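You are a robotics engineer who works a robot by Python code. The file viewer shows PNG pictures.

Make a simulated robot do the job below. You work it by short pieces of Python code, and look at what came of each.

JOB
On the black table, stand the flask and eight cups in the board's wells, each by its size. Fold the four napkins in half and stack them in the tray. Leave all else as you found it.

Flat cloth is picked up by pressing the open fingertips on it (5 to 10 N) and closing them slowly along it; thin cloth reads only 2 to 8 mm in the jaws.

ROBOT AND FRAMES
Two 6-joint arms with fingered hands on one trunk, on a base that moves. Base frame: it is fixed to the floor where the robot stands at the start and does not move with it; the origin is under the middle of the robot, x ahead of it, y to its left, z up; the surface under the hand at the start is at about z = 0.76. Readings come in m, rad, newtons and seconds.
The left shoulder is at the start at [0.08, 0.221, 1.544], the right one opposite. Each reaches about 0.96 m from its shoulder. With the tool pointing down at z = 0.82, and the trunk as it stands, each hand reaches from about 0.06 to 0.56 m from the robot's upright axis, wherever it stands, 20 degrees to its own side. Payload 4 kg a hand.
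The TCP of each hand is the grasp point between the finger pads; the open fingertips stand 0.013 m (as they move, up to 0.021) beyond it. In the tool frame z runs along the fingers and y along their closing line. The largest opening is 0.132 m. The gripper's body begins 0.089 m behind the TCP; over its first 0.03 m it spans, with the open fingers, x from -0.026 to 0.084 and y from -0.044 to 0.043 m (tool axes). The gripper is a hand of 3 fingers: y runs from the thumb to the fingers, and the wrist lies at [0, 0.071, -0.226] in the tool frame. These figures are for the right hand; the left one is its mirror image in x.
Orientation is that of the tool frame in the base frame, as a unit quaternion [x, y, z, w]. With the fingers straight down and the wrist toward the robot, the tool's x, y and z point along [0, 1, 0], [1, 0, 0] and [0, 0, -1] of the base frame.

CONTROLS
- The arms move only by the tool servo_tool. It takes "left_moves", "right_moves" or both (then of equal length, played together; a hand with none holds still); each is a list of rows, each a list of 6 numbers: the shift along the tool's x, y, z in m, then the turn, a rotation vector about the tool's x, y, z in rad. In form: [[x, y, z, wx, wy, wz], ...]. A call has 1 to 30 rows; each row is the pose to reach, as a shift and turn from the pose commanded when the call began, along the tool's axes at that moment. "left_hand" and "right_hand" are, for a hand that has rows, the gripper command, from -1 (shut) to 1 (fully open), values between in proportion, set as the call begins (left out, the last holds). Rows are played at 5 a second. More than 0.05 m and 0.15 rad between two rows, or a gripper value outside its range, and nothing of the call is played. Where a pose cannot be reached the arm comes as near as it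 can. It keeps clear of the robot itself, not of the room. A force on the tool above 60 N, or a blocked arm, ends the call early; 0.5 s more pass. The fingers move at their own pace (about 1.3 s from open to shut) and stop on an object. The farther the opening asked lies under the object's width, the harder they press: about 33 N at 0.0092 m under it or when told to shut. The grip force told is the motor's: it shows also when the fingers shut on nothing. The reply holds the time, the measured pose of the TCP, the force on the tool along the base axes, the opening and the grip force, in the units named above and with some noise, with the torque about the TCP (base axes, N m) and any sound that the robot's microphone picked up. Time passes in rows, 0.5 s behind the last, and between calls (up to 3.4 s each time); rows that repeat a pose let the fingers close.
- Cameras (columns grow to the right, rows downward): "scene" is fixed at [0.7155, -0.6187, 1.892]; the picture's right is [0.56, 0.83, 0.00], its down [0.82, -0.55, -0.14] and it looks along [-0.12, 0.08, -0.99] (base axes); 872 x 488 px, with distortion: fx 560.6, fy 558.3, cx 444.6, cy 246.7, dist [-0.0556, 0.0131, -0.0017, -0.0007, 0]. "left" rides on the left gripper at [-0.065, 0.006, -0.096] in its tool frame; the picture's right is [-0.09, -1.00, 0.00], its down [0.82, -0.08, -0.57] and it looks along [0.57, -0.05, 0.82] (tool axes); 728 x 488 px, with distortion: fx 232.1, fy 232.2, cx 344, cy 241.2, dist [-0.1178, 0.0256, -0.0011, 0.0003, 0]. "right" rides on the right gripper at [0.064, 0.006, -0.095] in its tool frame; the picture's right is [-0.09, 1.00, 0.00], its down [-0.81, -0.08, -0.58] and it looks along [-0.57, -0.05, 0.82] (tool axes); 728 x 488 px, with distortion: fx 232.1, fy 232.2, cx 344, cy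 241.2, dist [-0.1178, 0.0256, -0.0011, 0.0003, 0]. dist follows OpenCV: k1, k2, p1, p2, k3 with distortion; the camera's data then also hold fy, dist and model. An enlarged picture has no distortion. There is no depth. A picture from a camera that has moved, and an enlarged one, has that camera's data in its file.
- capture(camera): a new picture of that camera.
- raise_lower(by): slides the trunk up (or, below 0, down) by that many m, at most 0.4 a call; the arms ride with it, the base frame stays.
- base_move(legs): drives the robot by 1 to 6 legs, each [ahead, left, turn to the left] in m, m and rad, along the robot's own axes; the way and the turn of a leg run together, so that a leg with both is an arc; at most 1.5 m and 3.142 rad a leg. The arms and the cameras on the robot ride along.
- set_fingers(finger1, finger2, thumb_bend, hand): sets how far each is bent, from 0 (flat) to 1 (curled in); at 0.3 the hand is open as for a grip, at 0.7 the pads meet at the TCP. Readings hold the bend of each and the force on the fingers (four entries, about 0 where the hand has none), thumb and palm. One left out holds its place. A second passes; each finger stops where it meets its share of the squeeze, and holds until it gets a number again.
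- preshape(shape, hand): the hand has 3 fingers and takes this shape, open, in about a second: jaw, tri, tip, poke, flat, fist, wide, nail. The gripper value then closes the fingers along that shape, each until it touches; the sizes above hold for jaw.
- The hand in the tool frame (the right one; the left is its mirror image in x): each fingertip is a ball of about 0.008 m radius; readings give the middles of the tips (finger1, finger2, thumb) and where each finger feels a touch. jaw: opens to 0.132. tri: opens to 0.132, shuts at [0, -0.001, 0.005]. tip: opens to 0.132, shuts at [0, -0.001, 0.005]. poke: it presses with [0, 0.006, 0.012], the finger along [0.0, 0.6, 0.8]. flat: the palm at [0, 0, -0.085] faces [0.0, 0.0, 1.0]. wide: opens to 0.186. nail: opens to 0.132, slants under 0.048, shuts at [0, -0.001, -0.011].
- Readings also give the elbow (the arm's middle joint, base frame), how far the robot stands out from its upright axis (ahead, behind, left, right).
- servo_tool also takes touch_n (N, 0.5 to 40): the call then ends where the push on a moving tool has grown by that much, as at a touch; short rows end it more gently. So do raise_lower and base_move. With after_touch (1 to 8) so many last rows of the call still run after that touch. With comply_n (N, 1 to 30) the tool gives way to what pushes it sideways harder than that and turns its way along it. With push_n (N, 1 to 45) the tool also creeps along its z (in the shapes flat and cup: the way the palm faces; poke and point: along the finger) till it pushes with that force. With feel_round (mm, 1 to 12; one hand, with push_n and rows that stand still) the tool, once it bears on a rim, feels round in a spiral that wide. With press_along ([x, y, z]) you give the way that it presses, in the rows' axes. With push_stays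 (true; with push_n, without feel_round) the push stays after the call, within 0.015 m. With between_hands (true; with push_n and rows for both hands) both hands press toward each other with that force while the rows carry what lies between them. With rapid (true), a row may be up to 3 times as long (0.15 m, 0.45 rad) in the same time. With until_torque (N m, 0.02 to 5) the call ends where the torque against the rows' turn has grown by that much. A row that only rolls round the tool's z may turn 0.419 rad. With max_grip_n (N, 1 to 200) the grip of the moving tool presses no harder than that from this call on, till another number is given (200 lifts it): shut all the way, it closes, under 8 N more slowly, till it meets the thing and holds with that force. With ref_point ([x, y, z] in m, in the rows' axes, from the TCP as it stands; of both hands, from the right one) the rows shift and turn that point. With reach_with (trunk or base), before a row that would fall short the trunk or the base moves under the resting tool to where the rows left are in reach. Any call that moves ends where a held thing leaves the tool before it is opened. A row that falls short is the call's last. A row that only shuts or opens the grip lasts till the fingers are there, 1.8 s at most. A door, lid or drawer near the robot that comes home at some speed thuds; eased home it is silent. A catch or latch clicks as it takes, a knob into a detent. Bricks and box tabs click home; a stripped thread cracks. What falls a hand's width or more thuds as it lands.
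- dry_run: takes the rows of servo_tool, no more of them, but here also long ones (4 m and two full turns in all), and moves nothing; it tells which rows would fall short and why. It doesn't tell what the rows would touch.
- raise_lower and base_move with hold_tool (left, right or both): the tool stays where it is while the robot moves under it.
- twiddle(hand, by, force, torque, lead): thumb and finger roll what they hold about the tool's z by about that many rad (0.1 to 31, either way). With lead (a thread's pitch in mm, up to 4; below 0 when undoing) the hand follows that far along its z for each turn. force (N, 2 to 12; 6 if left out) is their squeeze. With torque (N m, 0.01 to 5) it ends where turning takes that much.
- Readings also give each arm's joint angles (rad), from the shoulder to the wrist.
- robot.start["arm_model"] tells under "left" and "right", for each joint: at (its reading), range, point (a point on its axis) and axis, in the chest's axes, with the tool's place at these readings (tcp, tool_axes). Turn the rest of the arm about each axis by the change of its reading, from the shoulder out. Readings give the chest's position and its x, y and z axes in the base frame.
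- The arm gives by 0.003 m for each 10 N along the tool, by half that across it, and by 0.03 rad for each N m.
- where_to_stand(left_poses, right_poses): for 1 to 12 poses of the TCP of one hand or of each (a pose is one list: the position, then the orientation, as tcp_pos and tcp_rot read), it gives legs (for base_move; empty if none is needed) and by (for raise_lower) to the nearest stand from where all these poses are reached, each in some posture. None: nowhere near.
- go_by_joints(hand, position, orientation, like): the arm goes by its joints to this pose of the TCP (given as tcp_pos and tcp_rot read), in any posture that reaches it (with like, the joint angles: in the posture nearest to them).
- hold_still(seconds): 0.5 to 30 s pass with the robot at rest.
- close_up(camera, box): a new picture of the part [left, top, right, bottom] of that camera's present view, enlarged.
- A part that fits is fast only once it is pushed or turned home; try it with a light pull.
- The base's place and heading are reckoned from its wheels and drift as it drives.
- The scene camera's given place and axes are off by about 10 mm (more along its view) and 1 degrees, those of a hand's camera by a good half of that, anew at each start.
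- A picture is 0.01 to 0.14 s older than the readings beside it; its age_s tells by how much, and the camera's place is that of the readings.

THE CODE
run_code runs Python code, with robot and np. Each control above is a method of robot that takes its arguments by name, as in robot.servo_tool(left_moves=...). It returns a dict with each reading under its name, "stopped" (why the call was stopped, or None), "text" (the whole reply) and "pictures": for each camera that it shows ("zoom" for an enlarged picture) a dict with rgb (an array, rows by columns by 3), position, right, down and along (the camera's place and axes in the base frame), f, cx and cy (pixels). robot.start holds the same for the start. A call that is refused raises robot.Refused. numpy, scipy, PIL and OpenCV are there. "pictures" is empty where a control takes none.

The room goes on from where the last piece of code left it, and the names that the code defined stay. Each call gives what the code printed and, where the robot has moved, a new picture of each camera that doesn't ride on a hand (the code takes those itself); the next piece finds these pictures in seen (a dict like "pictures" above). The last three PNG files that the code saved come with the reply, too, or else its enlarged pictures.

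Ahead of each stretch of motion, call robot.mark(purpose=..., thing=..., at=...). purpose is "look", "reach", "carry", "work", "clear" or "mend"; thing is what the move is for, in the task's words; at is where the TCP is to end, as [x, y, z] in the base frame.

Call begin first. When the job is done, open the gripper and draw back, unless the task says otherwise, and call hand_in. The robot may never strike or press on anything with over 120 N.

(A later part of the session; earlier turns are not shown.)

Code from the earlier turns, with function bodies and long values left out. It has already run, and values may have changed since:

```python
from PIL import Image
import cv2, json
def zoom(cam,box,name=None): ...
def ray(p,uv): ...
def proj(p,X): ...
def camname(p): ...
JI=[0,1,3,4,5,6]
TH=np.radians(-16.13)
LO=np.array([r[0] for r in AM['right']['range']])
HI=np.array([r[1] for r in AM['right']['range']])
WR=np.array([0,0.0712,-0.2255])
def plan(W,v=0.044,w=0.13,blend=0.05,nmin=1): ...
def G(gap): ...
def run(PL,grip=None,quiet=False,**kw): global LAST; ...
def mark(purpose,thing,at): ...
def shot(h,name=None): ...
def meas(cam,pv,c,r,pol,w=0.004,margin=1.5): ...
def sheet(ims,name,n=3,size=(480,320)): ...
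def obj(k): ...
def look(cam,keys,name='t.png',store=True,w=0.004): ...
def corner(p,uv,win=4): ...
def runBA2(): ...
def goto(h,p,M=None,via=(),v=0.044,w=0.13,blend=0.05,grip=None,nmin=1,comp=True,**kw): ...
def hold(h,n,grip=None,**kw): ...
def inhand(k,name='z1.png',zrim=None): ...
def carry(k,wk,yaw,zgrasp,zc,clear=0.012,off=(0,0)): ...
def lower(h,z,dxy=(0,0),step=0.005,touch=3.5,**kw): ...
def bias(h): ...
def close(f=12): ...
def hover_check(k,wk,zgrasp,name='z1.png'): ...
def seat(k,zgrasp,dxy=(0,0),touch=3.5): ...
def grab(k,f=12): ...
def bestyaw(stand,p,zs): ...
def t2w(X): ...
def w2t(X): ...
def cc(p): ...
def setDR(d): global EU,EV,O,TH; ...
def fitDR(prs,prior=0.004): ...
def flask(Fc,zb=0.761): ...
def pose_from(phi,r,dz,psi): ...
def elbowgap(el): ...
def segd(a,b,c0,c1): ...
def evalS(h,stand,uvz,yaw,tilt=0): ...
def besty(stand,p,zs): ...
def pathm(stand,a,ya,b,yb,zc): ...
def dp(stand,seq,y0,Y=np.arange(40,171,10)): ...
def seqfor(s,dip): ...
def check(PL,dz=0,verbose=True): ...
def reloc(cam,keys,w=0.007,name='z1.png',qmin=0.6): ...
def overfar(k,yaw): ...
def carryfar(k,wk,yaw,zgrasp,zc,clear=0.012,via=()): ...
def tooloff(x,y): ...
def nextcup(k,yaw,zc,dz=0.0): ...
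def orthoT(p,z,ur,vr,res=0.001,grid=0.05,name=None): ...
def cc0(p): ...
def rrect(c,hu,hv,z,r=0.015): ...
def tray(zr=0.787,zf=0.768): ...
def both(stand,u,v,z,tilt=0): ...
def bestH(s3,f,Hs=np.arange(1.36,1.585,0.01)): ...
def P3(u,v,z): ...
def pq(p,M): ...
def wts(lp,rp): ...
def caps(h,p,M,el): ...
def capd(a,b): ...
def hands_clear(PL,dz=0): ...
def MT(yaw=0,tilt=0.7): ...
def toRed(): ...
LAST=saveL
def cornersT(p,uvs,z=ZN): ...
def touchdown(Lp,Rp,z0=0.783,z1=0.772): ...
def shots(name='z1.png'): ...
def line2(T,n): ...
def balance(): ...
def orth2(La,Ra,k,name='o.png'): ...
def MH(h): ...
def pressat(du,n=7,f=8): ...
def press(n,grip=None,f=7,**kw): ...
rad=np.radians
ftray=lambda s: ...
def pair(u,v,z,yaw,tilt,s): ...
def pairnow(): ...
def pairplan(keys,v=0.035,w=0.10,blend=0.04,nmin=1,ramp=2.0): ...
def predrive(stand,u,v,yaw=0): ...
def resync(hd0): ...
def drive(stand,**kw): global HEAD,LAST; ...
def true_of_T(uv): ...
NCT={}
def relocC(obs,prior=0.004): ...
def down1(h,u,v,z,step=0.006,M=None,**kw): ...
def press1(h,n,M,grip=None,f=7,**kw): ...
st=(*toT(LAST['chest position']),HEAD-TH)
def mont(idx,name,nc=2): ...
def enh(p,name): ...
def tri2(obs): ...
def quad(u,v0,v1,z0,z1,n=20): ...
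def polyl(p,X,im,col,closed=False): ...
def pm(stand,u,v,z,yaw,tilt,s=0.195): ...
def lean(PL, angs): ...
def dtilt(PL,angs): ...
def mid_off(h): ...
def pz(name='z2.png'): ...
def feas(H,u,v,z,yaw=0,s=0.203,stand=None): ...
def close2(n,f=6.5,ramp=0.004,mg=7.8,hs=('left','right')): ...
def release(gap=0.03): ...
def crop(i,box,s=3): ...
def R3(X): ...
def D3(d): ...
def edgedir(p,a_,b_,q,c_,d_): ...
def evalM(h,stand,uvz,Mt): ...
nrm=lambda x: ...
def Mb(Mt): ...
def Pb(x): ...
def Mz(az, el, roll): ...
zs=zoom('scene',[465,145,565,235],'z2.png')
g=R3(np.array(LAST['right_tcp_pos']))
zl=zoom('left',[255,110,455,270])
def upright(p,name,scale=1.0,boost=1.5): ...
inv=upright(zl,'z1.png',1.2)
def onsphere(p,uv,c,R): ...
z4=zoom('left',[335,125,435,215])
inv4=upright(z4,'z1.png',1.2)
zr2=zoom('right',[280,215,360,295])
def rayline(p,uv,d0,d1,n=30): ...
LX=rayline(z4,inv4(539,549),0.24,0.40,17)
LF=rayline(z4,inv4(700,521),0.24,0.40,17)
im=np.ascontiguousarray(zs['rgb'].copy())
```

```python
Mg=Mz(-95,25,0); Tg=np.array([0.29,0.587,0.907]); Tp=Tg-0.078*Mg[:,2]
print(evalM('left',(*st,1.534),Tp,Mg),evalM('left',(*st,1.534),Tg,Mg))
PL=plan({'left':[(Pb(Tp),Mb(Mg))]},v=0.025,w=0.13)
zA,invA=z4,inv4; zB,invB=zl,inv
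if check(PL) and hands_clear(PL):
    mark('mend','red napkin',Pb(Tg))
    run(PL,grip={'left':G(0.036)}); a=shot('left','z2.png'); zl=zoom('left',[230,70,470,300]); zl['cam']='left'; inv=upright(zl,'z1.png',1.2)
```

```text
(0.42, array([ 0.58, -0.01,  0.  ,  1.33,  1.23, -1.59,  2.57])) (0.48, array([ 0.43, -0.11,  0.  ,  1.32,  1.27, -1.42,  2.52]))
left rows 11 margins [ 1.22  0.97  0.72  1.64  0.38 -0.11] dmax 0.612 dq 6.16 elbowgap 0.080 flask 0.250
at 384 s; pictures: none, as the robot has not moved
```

```python
import inspect
a=shot('left'); b=shot('right')
invA=upright(a,'z1.png',1.2); invB=upright(b,'z2.png',1.2)
s=robot.capture(camera='scene')['pictures']['scene']; Image.fromarray(s['rgb']).resize((1744,976),Image.LANCZOS).save('z3.png')
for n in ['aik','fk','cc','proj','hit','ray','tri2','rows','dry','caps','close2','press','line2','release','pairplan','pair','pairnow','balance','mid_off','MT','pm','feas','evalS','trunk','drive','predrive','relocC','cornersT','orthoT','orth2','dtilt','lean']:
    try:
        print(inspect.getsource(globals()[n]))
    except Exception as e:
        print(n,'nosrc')
print(LO,HI,JI,TH,WR)
```

```text
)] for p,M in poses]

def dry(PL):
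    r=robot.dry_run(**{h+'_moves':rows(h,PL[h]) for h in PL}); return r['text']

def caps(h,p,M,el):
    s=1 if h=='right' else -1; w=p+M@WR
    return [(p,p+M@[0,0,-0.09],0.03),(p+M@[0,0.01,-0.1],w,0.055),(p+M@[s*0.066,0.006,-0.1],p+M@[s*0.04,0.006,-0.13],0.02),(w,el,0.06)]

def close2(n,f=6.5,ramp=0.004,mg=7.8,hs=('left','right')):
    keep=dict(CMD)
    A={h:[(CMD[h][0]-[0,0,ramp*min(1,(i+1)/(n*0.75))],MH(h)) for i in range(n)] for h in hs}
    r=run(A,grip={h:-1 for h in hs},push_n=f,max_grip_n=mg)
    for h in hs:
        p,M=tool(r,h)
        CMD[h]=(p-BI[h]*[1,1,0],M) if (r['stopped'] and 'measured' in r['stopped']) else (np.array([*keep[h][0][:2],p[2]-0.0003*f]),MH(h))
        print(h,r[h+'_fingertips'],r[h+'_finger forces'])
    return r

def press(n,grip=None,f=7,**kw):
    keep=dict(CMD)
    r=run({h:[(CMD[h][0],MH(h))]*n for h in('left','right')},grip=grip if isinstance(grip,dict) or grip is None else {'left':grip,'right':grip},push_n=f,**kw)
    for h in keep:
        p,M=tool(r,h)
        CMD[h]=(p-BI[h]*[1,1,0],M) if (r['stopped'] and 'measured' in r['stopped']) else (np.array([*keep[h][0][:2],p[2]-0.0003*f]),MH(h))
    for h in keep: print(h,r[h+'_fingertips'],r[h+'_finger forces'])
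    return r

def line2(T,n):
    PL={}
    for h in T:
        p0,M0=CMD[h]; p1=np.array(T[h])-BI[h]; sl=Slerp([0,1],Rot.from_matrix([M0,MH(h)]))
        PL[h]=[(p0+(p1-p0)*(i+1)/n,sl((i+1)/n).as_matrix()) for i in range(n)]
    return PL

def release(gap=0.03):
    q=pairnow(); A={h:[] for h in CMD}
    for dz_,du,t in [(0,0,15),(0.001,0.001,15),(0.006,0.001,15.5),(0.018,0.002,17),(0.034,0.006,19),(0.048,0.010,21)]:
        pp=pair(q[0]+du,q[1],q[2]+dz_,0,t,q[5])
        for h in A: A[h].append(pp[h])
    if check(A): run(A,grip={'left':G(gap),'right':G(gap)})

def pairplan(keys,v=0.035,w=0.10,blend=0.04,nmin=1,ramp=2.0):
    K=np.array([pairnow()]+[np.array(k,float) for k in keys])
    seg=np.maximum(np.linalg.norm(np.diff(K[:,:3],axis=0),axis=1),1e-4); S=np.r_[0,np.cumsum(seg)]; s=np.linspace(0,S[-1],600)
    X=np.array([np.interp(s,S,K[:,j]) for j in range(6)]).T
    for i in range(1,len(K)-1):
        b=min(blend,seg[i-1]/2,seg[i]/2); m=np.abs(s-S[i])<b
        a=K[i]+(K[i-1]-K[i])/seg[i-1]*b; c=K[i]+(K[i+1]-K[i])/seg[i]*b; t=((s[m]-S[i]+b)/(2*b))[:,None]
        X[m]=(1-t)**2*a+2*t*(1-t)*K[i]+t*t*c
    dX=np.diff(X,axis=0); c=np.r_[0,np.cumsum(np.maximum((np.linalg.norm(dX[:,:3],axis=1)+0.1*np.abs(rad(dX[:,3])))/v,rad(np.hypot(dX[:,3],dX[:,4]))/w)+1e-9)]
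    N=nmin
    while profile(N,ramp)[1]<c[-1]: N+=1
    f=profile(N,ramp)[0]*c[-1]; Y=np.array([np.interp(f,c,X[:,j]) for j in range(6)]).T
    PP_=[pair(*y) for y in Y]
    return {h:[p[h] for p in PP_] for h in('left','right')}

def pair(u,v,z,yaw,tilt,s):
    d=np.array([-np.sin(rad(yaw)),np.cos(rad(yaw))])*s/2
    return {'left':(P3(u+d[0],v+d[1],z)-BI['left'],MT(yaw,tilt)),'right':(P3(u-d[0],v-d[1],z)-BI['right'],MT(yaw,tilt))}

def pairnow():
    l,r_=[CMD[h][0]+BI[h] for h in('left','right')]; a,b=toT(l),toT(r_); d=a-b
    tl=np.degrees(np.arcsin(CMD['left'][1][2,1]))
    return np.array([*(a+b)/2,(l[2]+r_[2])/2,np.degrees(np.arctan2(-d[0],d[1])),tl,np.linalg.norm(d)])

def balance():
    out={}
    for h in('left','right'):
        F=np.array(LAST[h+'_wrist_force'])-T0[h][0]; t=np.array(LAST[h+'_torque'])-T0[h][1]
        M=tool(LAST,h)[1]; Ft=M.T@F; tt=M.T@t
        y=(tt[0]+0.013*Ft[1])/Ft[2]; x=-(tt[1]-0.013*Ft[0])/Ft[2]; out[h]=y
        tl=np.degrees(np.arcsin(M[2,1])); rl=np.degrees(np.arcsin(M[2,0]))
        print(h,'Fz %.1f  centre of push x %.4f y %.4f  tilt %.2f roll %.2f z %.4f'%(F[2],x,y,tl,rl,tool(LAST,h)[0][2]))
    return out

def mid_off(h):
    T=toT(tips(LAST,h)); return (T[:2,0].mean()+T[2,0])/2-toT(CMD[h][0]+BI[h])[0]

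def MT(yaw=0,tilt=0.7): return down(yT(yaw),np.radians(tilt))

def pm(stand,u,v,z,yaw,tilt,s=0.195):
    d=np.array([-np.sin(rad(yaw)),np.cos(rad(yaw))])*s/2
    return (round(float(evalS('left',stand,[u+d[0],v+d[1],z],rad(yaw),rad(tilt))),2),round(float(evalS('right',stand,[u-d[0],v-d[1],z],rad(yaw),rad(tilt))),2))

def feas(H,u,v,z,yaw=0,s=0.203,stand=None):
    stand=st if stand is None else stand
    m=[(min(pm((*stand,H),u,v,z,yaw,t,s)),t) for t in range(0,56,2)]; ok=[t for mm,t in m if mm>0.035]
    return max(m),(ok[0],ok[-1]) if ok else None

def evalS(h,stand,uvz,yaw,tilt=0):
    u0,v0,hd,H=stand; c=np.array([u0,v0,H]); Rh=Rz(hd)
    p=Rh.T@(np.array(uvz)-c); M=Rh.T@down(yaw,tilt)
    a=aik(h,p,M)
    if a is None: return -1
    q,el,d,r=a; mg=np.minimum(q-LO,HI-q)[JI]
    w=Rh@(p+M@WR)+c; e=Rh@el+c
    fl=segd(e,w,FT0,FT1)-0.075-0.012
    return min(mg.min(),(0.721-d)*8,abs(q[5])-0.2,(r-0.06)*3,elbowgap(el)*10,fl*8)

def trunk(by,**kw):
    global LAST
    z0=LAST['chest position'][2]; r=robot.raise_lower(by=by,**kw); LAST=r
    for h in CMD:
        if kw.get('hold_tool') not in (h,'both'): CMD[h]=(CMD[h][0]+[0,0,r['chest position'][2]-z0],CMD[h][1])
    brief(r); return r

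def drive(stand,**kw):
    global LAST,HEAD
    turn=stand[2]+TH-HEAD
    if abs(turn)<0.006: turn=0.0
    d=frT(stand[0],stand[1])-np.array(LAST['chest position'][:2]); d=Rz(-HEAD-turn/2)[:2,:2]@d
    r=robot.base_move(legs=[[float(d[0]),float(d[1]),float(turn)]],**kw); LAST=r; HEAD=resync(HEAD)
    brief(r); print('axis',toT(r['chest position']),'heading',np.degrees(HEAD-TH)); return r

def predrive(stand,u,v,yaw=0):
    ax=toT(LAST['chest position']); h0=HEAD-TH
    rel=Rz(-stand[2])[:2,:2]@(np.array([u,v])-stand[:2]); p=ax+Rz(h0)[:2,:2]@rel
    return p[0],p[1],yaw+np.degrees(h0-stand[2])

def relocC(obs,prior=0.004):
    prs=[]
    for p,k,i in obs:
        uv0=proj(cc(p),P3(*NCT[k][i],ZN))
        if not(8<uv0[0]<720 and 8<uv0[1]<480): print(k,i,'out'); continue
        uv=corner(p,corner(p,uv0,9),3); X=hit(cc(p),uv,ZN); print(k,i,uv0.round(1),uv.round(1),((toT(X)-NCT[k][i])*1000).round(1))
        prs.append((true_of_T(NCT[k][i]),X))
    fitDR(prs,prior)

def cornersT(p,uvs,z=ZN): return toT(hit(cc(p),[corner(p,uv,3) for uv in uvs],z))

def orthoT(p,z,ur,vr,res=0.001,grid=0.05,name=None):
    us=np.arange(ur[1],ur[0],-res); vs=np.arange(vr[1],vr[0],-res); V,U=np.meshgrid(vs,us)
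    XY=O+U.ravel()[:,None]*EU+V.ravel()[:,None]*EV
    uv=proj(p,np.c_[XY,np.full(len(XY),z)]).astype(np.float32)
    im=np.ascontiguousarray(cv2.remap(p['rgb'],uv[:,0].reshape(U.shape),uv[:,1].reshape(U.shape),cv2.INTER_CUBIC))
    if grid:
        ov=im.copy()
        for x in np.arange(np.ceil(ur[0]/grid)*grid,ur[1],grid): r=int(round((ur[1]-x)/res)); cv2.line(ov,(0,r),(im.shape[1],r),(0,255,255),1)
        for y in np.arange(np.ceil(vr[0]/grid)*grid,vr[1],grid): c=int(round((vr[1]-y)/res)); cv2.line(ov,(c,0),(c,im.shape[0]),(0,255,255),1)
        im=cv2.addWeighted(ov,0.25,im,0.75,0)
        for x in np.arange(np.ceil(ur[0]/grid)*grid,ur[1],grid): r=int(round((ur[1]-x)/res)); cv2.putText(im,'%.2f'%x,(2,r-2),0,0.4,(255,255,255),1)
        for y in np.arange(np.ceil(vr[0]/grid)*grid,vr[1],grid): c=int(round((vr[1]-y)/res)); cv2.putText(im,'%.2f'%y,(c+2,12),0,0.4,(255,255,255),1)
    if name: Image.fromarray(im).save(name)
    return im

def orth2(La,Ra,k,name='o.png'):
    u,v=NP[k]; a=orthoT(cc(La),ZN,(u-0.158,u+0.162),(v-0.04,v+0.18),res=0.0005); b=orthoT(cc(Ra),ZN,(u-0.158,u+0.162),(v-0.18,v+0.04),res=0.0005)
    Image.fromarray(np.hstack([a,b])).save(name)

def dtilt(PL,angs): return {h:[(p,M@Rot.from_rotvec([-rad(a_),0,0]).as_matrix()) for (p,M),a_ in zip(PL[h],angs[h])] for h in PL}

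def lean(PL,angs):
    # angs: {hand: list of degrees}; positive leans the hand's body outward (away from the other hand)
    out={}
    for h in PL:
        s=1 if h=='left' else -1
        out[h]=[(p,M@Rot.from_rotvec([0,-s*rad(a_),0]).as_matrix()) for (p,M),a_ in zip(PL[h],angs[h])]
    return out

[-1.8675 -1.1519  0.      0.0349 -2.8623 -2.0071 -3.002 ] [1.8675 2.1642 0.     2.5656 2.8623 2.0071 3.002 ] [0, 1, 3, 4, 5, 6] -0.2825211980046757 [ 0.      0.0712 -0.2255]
at 384 s; pictures: z1.png, z2.png, z3.png
```

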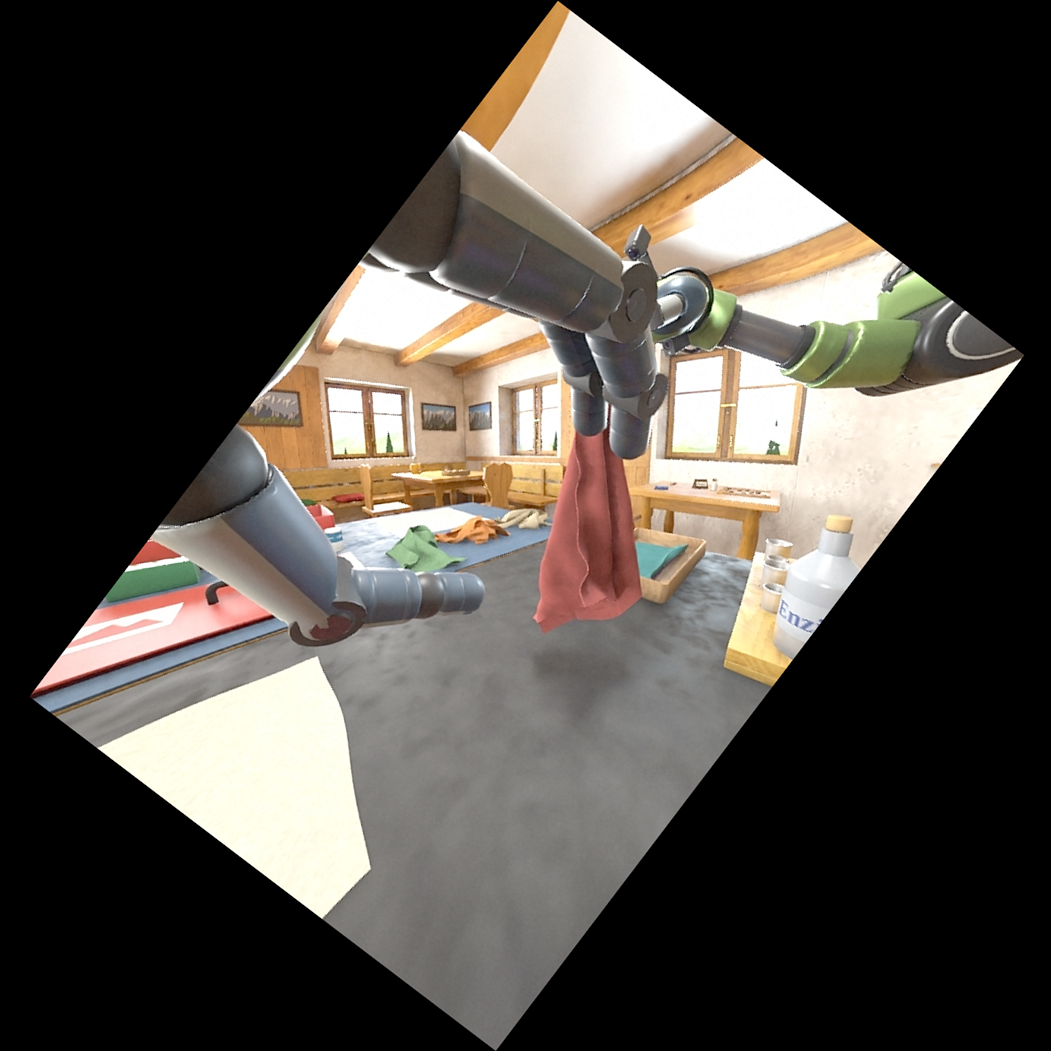

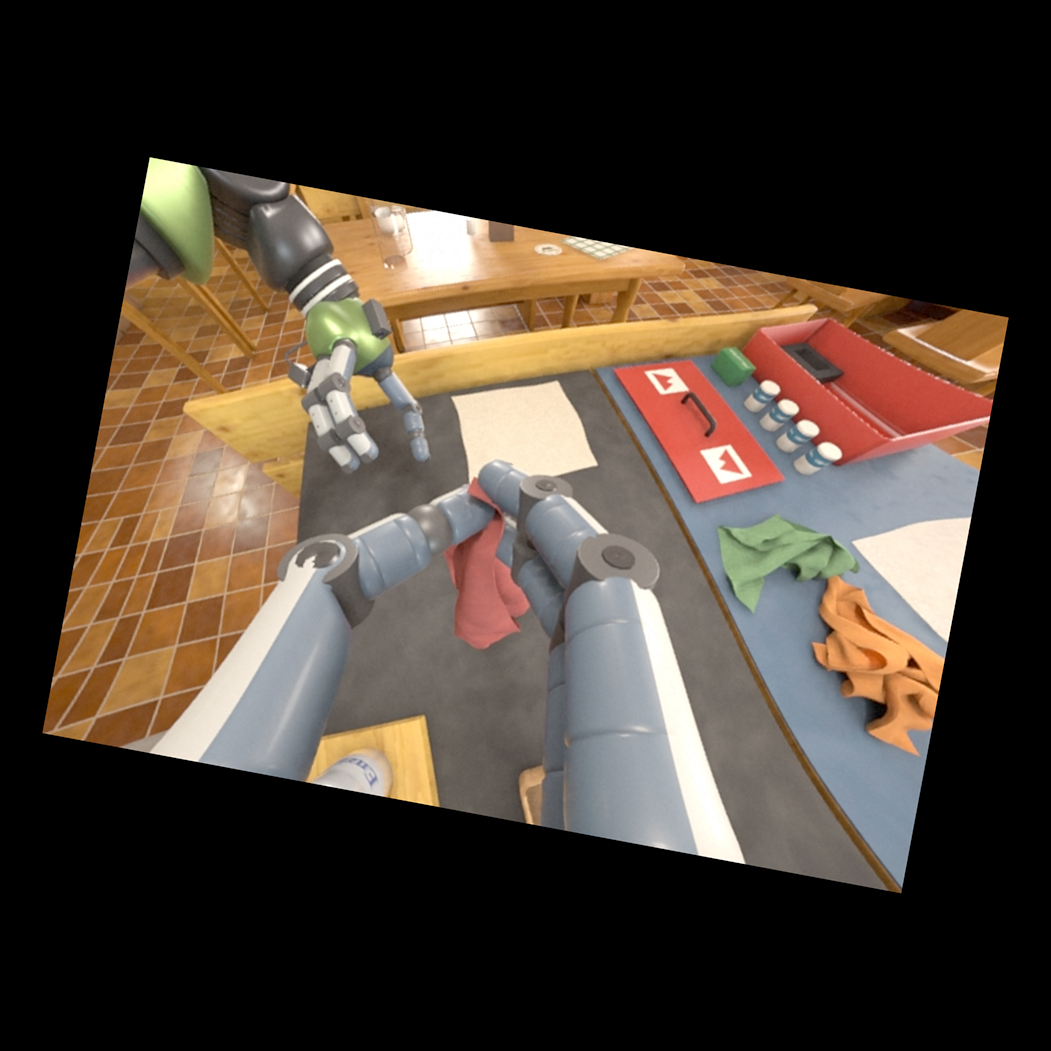

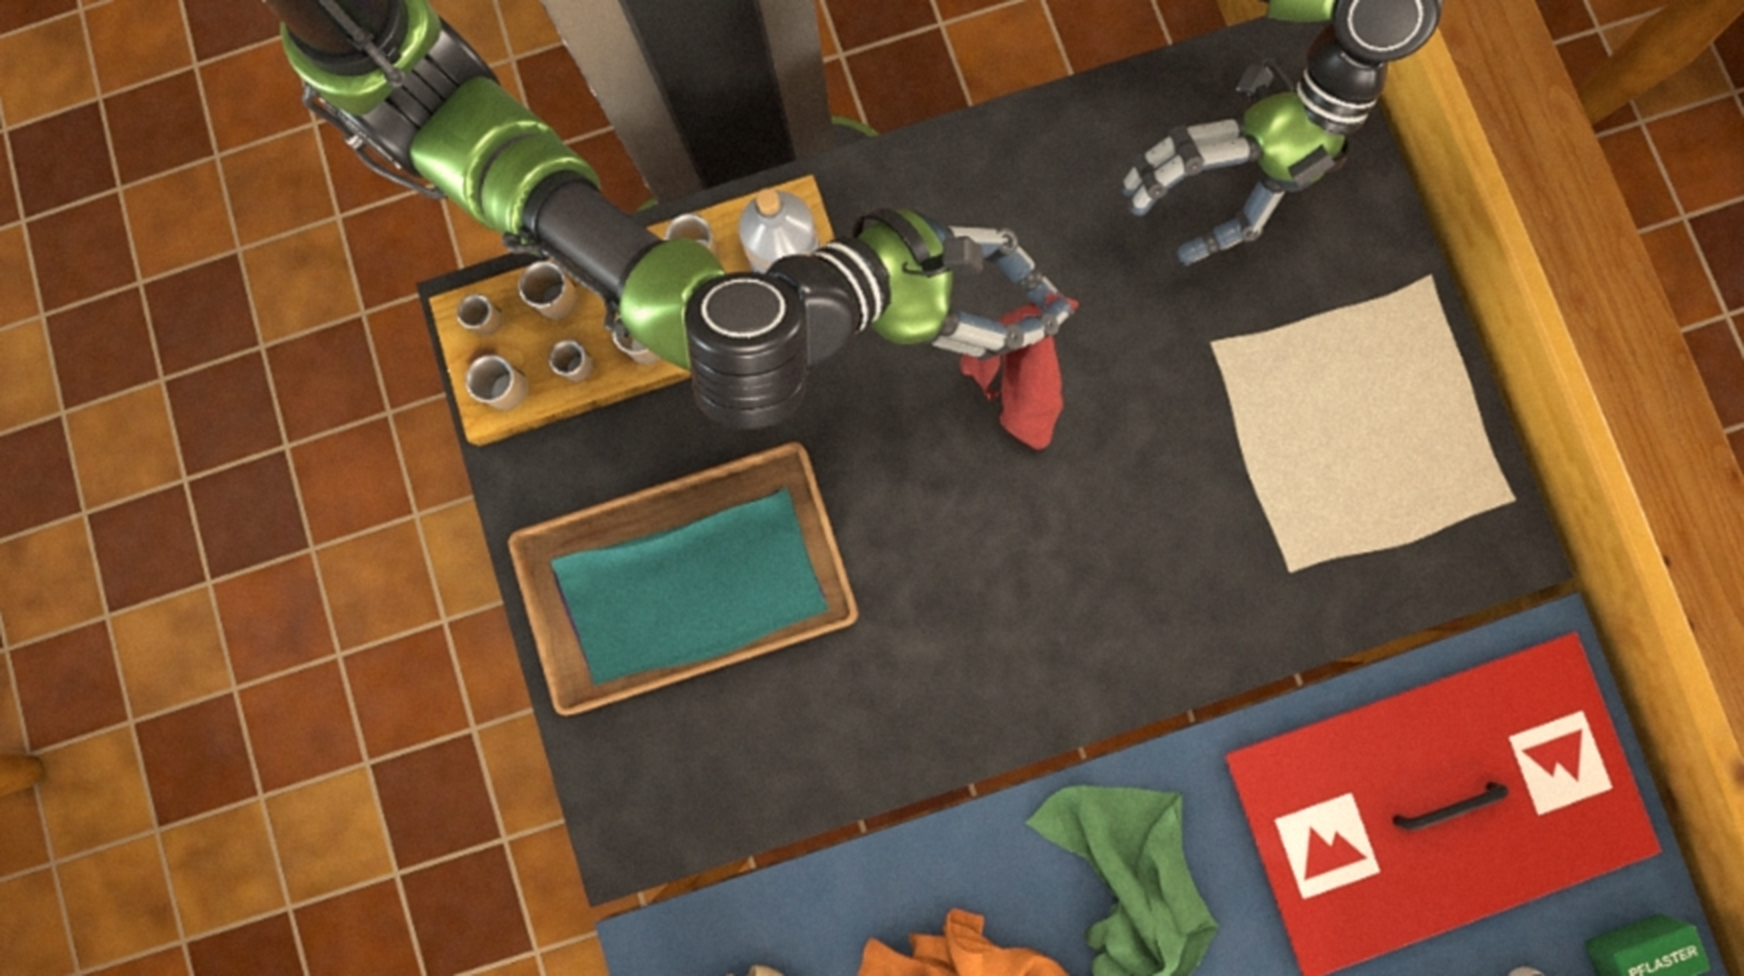

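```python
uv=proj(cc(a),Pb((0.32,0.57,0.90))); print(uv)
zA=zoom('left',[int(uv[0]-90),int(uv[1]-75),int(uv[0]+90),int(uv[1]+75)]); zA['cam']='left'
invA=upright(zA,'z1.png',1.2)
zS=zoom('scene',[465,125,565,235],'z2.png'); print(zS['rgb'].shape)
uv=proj(cc(b),Pb((0.32,0.57,0.92))); print(uv)
zB=zoom('right',[int(uv[0]-70),int(uv[1]-70),int(uv[0]+70),int(uv[1]+70)]); zB['cam']='right'
invB=upright(zB,'z3.png',1.2)
```

```text
[364.0543 183.3756]
(487, 872, 3)
[338.706 293.839]
at 384 s; pictures: z1.png, z2.png, z3.png
```

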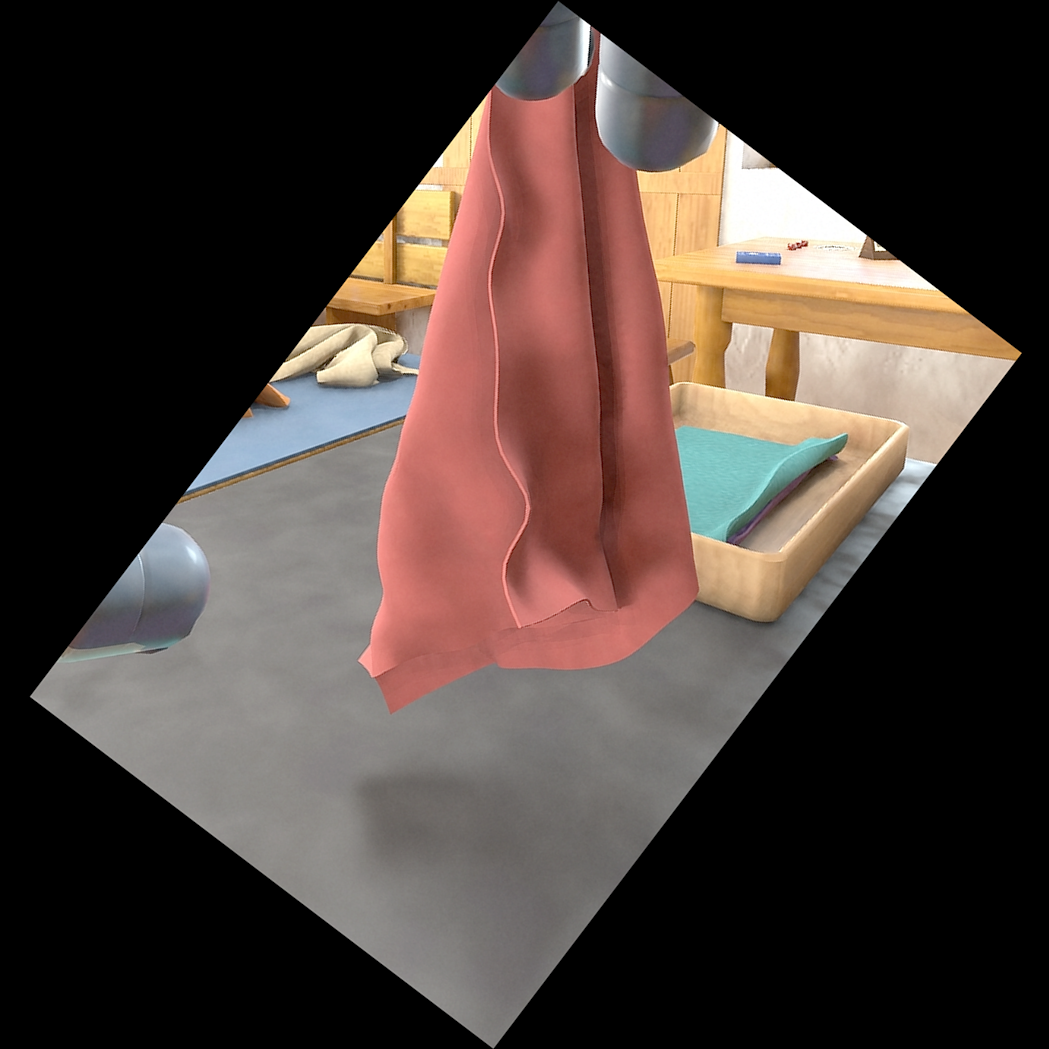

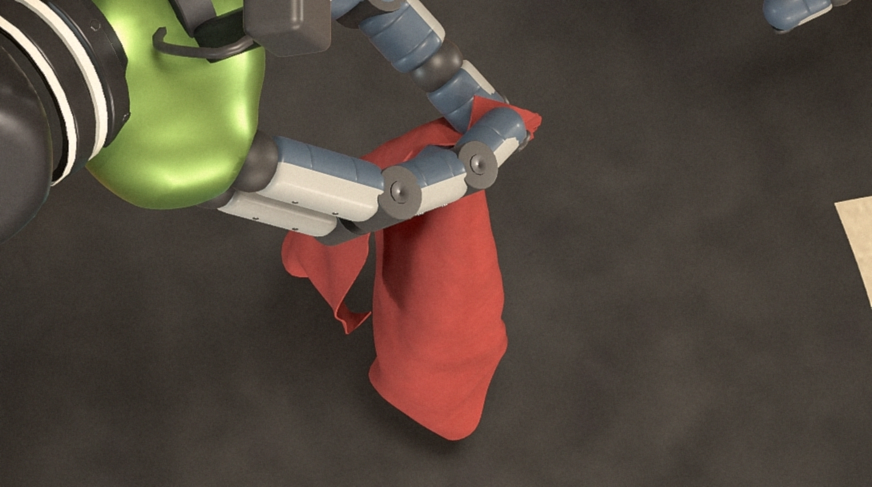

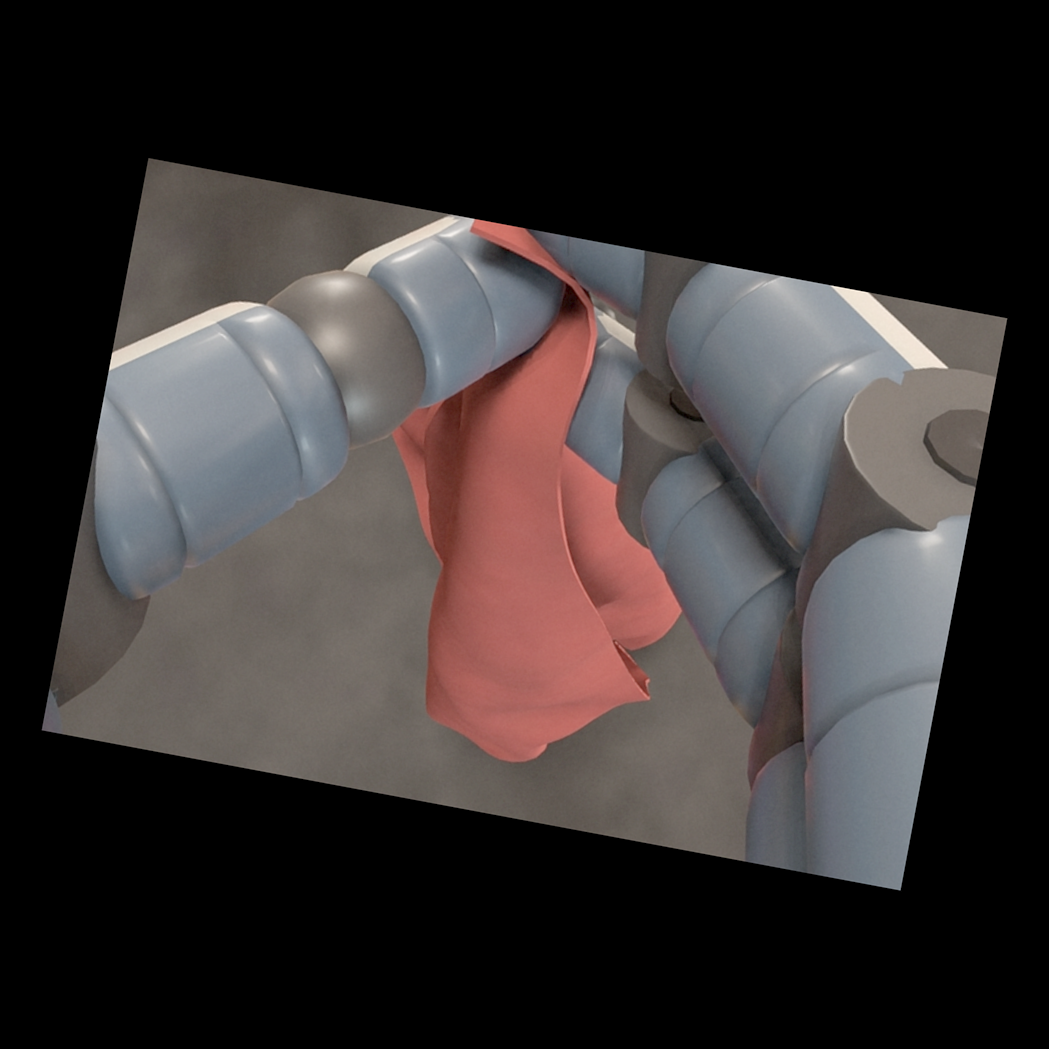

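```python
zS['cam']='scene'
try: print(camname(zS))
except Exception as e: print(e)
for uvS in [(542,118),(538,112),(535,128)]:
    print(tri2([(zA,invA(520,628)),(zS,uvS)]))
Yp=(0.33,0.55,1.11)
for R in (0.23,0.24,0.25): print(R,onsphere(zA,invA(520,628),Yp,R))
# project the ray of X into scene zoom and right zoom
im=zS['rgb'].copy()
for px,col in [((520,628),(0,255,0)),((505,575),(255,255,0)),((528,505),(0,255,255)),((618,608),(255,0,255)),((588,600),(255,255,255))]:
    L=rayline(zA,invA(*px),0.16,0.26,11); uv=proj(cc(zS),L)
    for k,q in enumerate(uv): cv2.circle(im,(int(q[0]),int(q[1])),2,col,-1)
    print(px,[tuple(R3(x).round(3)) for x in L[[0,3,5,7,10]]])
Image.fromarray(im).save('z2.png')
print({k:np.round(v,3).tolist() for k,v in NCT.items()})
```

```text
scene
(array([0.2806, 0.6273, 0.901 ]), [0.0, 0.0])
(array([0.279 , 0.6272, 0.9017]), [0.0014, 0.0014])
(array([0.283 , 0.6237, 0.8984]), [0.0001, 0.0001])
0.23 [array([0.248, 0.678, 0.937]), array([0.286, 0.619, 0.895])]
0.24 [array([0.23 , 0.706, 0.957]), array([0.304, 0.591, 0.875])]
0.25 [array([0.218, 0.725, 0.971]), array([0.316, 0.572, 0.861])]
(520, 628) [(np.float64(0.255), np.float64(0.668), np.float64(0.93)), (np.float64(0.268), np.float64(0.646), np.float64(0.915)), (np.float64(0.278), np.float64(0.632), np.float64(0.904)), (np.float64(0.287), np.float64(0.617), np.float64(0.894)), (np.float64(0.301), np.float64(0.596), np.float64(0.879))]
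(505, 575) [(np.float64(0.259), np.float64(0.666), np.float64(0.938)), (np.float64(0.274), np.float64(0.644), np.float64(0.924)), (np.float64(0.284), np.float64(0.629), np.float64(0.914)), (np.float64(0.294), np.float64(0.615), np.float64(0.905)), (np.float64(0.308), np.float64(0.593), np.float64(0.891))]
(528, 505) [(np.float64(0.259), np.float64(0.659), np.float64(0.949)), (np.float64(0.274), np.float64(0.636), np.float64(0.937)), (np.float64(0.284), np.float64(0.621), np.float64(0.929)), (np.float64(0.294), np.float64(0.605), np.float64(0.921)), (np.float64(0.308), np.float64(0.582), np.float64(0.909))]
(618, 608) [(np.float64(0.241), np.float64(0.658), np.float64(0.935)), (np.float64(0.253), np.float64(0.634), np.float64(0.92)), (np.float64(0.26), np.float64(0.618), np.float64(0.91)), (np.float64(0.268), np.float64(0.603), np.float64(0.901)), (np.float64(0.279), np.float64(0.579), np.float64(0.886))]
(588, 600) [(np.float64(0.246), np.float64(0.66), np.float64(0.935)), (np.float64(0.258), np.float64(0.637), np.float64(0.921)), (np.float64(0.267), np.float64(0.621), np.float64(0.911)), (np.float64(0.275), np.float64(0.606), np.float64(0.901)), (np.float64(0.287), np.float64(0.582), np.float64(0.887))]
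{'purple': [[0.028, 0.487], [0.031, 0.735], [0.284, 0.729], [0.28, 0.481]], 'teal': [[0.329, 0.487], [0.331, 0.737], [0.583, 0.731], [0.579, 0.481]], 'cream': [[0.328, 0.777], [0.331, 1.027], [0.583, 1.02], [0.579, 0.77]]}
at 384 s; pictures: z2.png
```

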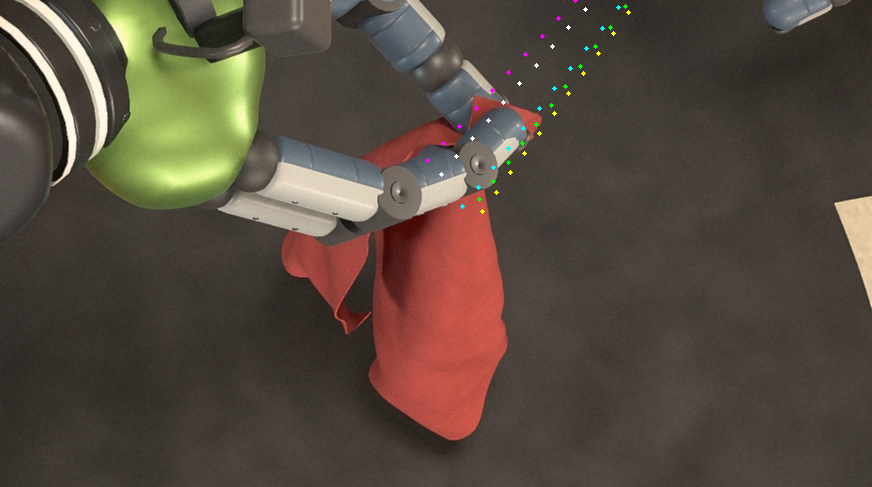

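```python
S4=(*st,1.534)
def best_left(Tg,flap_az,S4=S4,top=12):
    f=np.array([np.cos(rad(flap_az)),np.sin(rad(flap_az)),0]); n=np.array([-f[1],f[0],0])
    out=[]
    for az in range(-130,1,10):
        for el in range(20,81,10):
            for roll in range(-180,180,10):
                M=Mz(az,el,roll)
                mis=np.degrees(np.arccos(abs(M[:,1]@n)))
                if mis>36 or M[:,2]@f<0.3: continue
                m1,q=evalM('left',S4,Tg,M); 
                if m1<0.03: continue
                m0,q0=evalM('left',S4,np.array(Tg)-0.05*M[:,2],M)
                if m0<0.02: continue
                out.append((round(mis),az,el,roll,m1,m0,q[4:].tolist(),'far' if M[:,1]@n>0 else 'near'))
    return sorted(out)
for Tg in [(0.29,0.595,0.90),(0.34,0.50,0.90),(0.38,0.45,0.92)]:
    o=best_left(Tg,-100); print(Tg)
    for side in('far','near'):
        for x in [x for x in o if x[-1]==side and x[6][2]<2.0][:8]: print('  ',x)
```

```text
code186:9: RuntimeWarning: invalid value encountered in arccos
  mis=np.degrees(np.arccos(abs(M[:,1]@n)))
(0.29, 0.595, 0.9)
   (33, -50, 60, -110, 0.16, 0.04, [0.0, -1.85, -0.7], 'far')
   (34, -50, 50, -120, 0.2, 0.08, [0.2, -1.8, -0.72], 'far')
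   (34, -40, 50, -130, 0.2, 0.07, [0.34, -1.81, -0.42], 'far')
   (34, -40, 50, -120, 0.25, 0.14, [0.24, -1.75, -0.53], 'far')
   (36, -60, 50, -120, 0.17, 0.04, [0.15, -1.84, -0.89], 'far')
   (36, -40, 50, -140, 0.16, 0.02, [0.43, -1.85, -0.3], 'far')
   (24, -80, 60, 40, 0.35, 0.31, [1.13, -1.25, 1.99], 'near')
   (25, -70, 50, 40, 0.2, 0.13, [1.32, -1.2, 1.95], 'near')
   (26, -90, 30, 30, 0.41, 0.31, [1.45, -1.59, 1.99], 'near')
   (27, -80, 50, 40, 0.48, 0.49, [1.28, -1.37, 1.92], 'near')
   (27, -70, 60, 50, 0.21, 0.11, [1.18, -1.2, 1.88], 'near')
   (28, -90, 20, 30, 0.33, 0.24, [1.55, -1.68, 1.95], 'near')
   (29, -80, 20, 30, 0.43, 0.32, [1.62, -1.57, 1.96], 'near')
   (29, -70, 30, 30, 0.46, 0.51, [1.57, -1.34, 1.99], 'near')
(0.34, 0.5, 0.9)
   (30, -60, 40, -150, 0.17, 0.03, [0.63, -1.83, -0.35], 'far')
   (30, -60, 50, -130, 0.17, 0.04, [0.33, -1.84, -0.44], 'far')
   (30, -50, 50, -140, 0.21, 0.08, [0.48, -1.79, -0.14], 'far')
   (30, -50, 50, -130, 0.24, 0.11, [0.38, -1.77, -0.26], 'far')
   (32, -60, 40, -140, 0.21, 0.08, [0.53, -1.79, -0.48], 'far')
   (32, -50, 50, -150, 0.2, 0.07, [0.58, -1.8, -0.02], 'far')
   (33, -70, 20, -150, 0.15, 0.02, [0.75, -1.86, -0.84], 'far')
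   (33, -50, 60, -110, 0.16, 0.03, [0.08, -1.85, -0.39], 'far')
   (10, -100, 70, -10, 0.04, 0.02, [0.23, -0.87, -2.96], 'near')
   (11, -110, 70, -20, 0.06, 0.03, [0.22, -0.95, -2.95], 'near')
   (13, -120, 70, -30, 0.07, 0.05, [0.19, -1.02, -2.93], 'near')
   (19, -90, 60, -10, 0.13, 0.08, [0.35, -0.8, -2.87], 'near')
   (20, -100, 60, -20, 0.15, 0.11, [0.33, -0.91, -2.85], 'near')
   (20, -100, 70, -20, 0.32, 0.26, [0.06, -0.91, -2.69], 'near')
   (20, -90, 70, -10, 0.33, 0.27, [0.04, -0.84, -2.67], 'near')
   (20, -80, 60, 0, 0.14, 0.07, [0.34, -0.68, -2.87], 'near')
(0.38, 0.45, 0.92)
   (29, -70, 20, -160, 0.16, 0.03, [0.92, -1.84, -0.58], 'far')
   (29, -70, 30, -150, 0.17, 0.04, [0.73, -1.83, -0.52], 'far')
   (30, -70, 40, -140, 0.15, 0.02, [0.53, -1.85, -0.48], 'far')
   (30, -60, 40, -150, 0.22, 0.08, [0.68, -1.79, -0.2], 'far')
   (30, -60, 50, -130, 0.16, 0.03, [0.37, -1.84, -0.3], 'far')
   (30, -50, 50, -140, 0.23, 0.1, [0.52, -1.78, 0.01], 'far')
   (30, -50, 50, -130, 0.23, 0.1, [0.41, -1.77, -0.11], 'far')
   (31, -60, 40, -160, 0.21, 0.07, [0.78, -1.8, -0.08], 'far')
   (10, -100, 60, -10, 0.08, 0.06, [0.38, -0.89, -2.92], 'near')
   (10, -100, 70, -10, 0.22, 0.18, [0.12, -0.91, -2.78], 'near')
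   (10, -90, 60, 0, 0.07, 0.04, [0.38, -0.78, -2.93], 'near')
   (10, -90, 70, 0, 0.24, 0.19, [0.1, -0.84, -2.77], 'near')
   (11, -110, 70, -20, 0.21, 0.18, [0.12, -0.99, -2.79], 'near')
   (11, -80, 70, 10, 0.27, 0.21, [0.05, -0.77, -2.74], 'near')
   (12, -110, 60, -20, 0.1, 0.08, [0.36, -0.99, -2.9], 'near')
   (12, -80, 60, 10, 0.07, 0.03, [0.36, -0.66, -2.93], 'near')
at 384 s; pictures: none, as the robot has not moved
```

```python
def MO(h,yaw,tilt,ln):
    y=np.array([np.cos(rad(tilt))*np.cos(rad(yaw)),np.cos(rad(tilt))*np.sin(rad(yaw)),np.sin(rad(tilt))])
    z0=np.array([np.sin(rad(tilt))*np.cos(rad(yaw)),np.sin(rad(tilt))*np.sin(rad(yaw)),-np.cos(rad(tilt))])
    lft=np.array([-np.sin(rad(yaw)),np.cos(rad(yaw)),0]); s=-1 if h=='left' else 1
    z=z0*np.cos(rad(ln))+s*lft*np.sin(rad(ln)); return np.c_[np.cross(y,z),y,z]
print(np.abs(MO('right',-20,0,60)-Mz(70,30,0)).max())
Tg=np.array([0.291,0.591,0.904])
for yaw in(-10,0,10,20):
    for ln in (25,35,45):
        print(yaw,ln,[(t,evalM('left',S4,Tg,MO('left',yaw,t,ln))[0],evalM('left',S4,Tg-0.05*MO('left',yaw,t,ln)[:,2],MO('left',yaw,t,ln))[0]) for t in (15,20,25,30,35,40)])
print('lay path')
for (u,vc,z) in [(0.33,0.55,1.08),(0.33,0.36,1.07),(0.325,0.1875,1.06),(0.345,0.1875,1.015),(0.41,0.1875,0.95),(0.47,0.1875,0.895),(0.42,0.1875,0.85),(0.355,0.1875,0.80)]:
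    for h,s in(('left',1),('right',-1)):
        res=[]
        for yaw in (0,-s*-15,-s*-30):
            for ln in (45,60):
                ok=[t for t in range(0,71,5) if evalM(h,S4,(u,vc+s*0.11,z),MO(h,yaw,t,ln))[0]>0.04]
                res.append((yaw,ln,(ok[0],ok[-1]) if ok else None))
        print((u,vc,z),h,res)
```

```text
2.220446049250313e-16
-10 25 [(15, -0.12, -0.26), (20, -0.04, -0.18), (25, 0.04, -0.09), (30, 0.12, -0.0), (35, 0.21, 0.09), (40, 0.31, 0.19)]
-10 35 [(15, -0.16, -0.29), (20, -0.09, -0.22), (25, -0.02, -0.15), (30, 0.05, -0.08), (35, 0.13, 0.0), (40, 0.21, 0.08)]
-10 45 [(15, -0.19, -0.31), (20, -0.13, -0.25), (25, -0.07, -0.2), (30, -0.01, -0.13), (35, 0.05, -0.07), (40, 0.12, -0.0)]
0 25 [(15, -0.09, -0.23), (20, -0.01, -0.14), (25, 0.08, -0.05), (30, 0.17, 0.05), (35, 0.27, 0.15), (40, 0.32, 0.05)]
0 35 [(15, -0.12, -0.26), (20, -0.05, -0.18), (25, 0.03, -0.11), (30, 0.11, -0.02), (35, 0.19, 0.06), (40, 0.28, 0.15)]
0 45 [(15, -0.15, -0.28), (20, -0.09, -0.22), (25, -0.03, -0.16), (30, 0.04, -0.09), (35, 0.11, -0.02), (40, 0.18, 0.05)]
10 25 [(15, -0.04, -0.18), (20, 0.05, -0.09), (25, 0.14, 0.01), (30, 0.24, 0.12), (35, 0.35, 0.1), (40, 0.27, -0.01)]
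10 35 [(15, -0.06, -0.2), (20, 0.01, -0.13), (25, 0.1, -0.04), (30, 0.18, 0.05), (35, 0.27, 0.13), (40, 0.25, -0.03)]
10 45 [(15, -0.09, -0.23), (20, -0.03, -0.17), (25, 0.04, -0.1), (30, 0.11, -0.03), (35, 0.19, 0.05), (40, 0.27, 0.13)]
20 25 [(15, 0.03, -0.11), (20, 0.12, -0.01), (25, 0.22, 0.09), (30, 0.32, 0.18), (35, 0.33, 0.11), (40, 0.3, 0.09)]
20 35 [(15, 0.01, -0.13), (20, 0.09, -0.05), (25, 0.18, 0.04), (30, 0.27, 0.07), (35, 0.23, -0.07), (40, 0.15, -0.19)]
20 45 [(15, -0.02, -0.16), (20, 0.05, -0.09), (25, 0.13, -0.02), (30, 0.21, 0.06), (35, 0.29, 0.06), (40, 0.19, -0.08)]
lay path
(0.33, 0.55, 1.08) left [(0, 45, (70, 70)), (0, 60, None), (15, 45, (60, 70)), (15, 60, (70, 70)), (30, 45, (50, 50)), (30, 60, (55, 70))]
(0.33, 0.55, 1.08) right [(0, 45, (30, 70)), (0, 60, (30, 70)), (-15, 45, (10, 70)), (-15, 60, (0, 70)), (-30, 45, (0, 70)), (-30, 60, (0, 70))]
(0.33, 0.36, 1.07) left [(0, 45, (45, 70)), (0, 60, (50, 70)), (15, 45, (35, 70)), (15, 60, (35, 70)), (30, 45, (15, 70)), (30, 60, (15, 70))]
(0.33, 0.36, 1.07) right [(0, 45, None), (0, 60, None), (-15, 45, None), (-15, 60, None), (-30, 45, None), (-30, 60, None)]
(0.325, 0.1875, 1.06) left [(0, 45, (20, 70)), (0, 60, (15, 70)), (15, 45, (0, 70)), (15, 60, (0, 70)), (30, 45, (0, 70)), (30, 60, (0, 70))]
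(0.325, 0.1875, 1.06) right [(0, 45, None), (0, 60, None), (-15, 45, (70, 70)), (-15, 60, None), (-30, 45, (60, 70)), (-30, 60, None)]
(0.345, 0.1875, 1.015) left [(0, 45, (15, 70)), (0, 60, (10, 70)), (15, 45, (0, 70)), (15, 60, (0, 70)), (30, 45, (0, 70)), (30, 60, (0, 70))]
(0.345, 0.1875, 1.015) right [(0, 45, (70, 70)), (0, 60, None), (-15, 45, (60, 70)), (-15, 60, None), (-30, 45, (50, 70)), (-30, 60, (60, 70))]
(0.41, 0.1875, 0.95) left [(0, 45, (0, 70)), (0, 60, (0, 70)), (15, 45, (0, 70)), (15, 60, (0, 70)), (30, 45, (0, 70)), (30, 60, (0, 70))]
(0.41, 0.1875, 0.95) right [(0, 45, (50, 70)), (0, 60, (60, 70)), (-15, 45, (45, 70)), (-15, 60, (50, 70)), (-30, 45, (35, 70)), (-30, 60, (45, 70))]
(0.47, 0.1875, 0.895) left [(0, 45, (15, 70)), (0, 60, (30, 70)), (15, 45, (0, 70)), (15, 60, (10, 70)), (30, 45, (0, 70)), (30, 60, (0, 70))]
(0.47, 0.1875, 0.895) right [(0, 45, (30, 70)), (0, 60, (30, 70)), (-15, 45, (25, 70)), (-15, 60, (25, 70)), (-30, 45, (20, 70)), (-30, 60, (20, 70))]
(0.42, 0.1875, 0.85) left [(0, 45, (15, 70)), (0, 60, (30, 70)), (15, 45, (0, 70)), (15, 60, (15, 70)), (30, 45, (0, 70)), (30, 60, (0, 70))]
(0.42, 0.1875, 0.85) right [(0, 45, (15, 70)), (0, 60, (35, 70)), (-15, 45, (20, 70)), (-15, 60, (20, 70)), (-30, 45, (15, 70)), (-30, 60, (5, 70))]
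(0.355, 0.1875, 0.8) left [(0, 45, (15, 70)), (0, 60, (35, 70)), (15, 45, (0, 60)), (15, 60, (15, 70)), (30, 45, (0, 45)), (30, 60, (0, 60))]
(0.355, 0.1875, 0.8) right [(0, 45, (5, 70)), (0, 60, None), (-15, 45, (0, 70)), (-15, 60, (30, 70)), (-30, 45, (0, 70)), (-30, 60, (15, 70))]
at 384 s; pictures: none, as the robot has not moved
```

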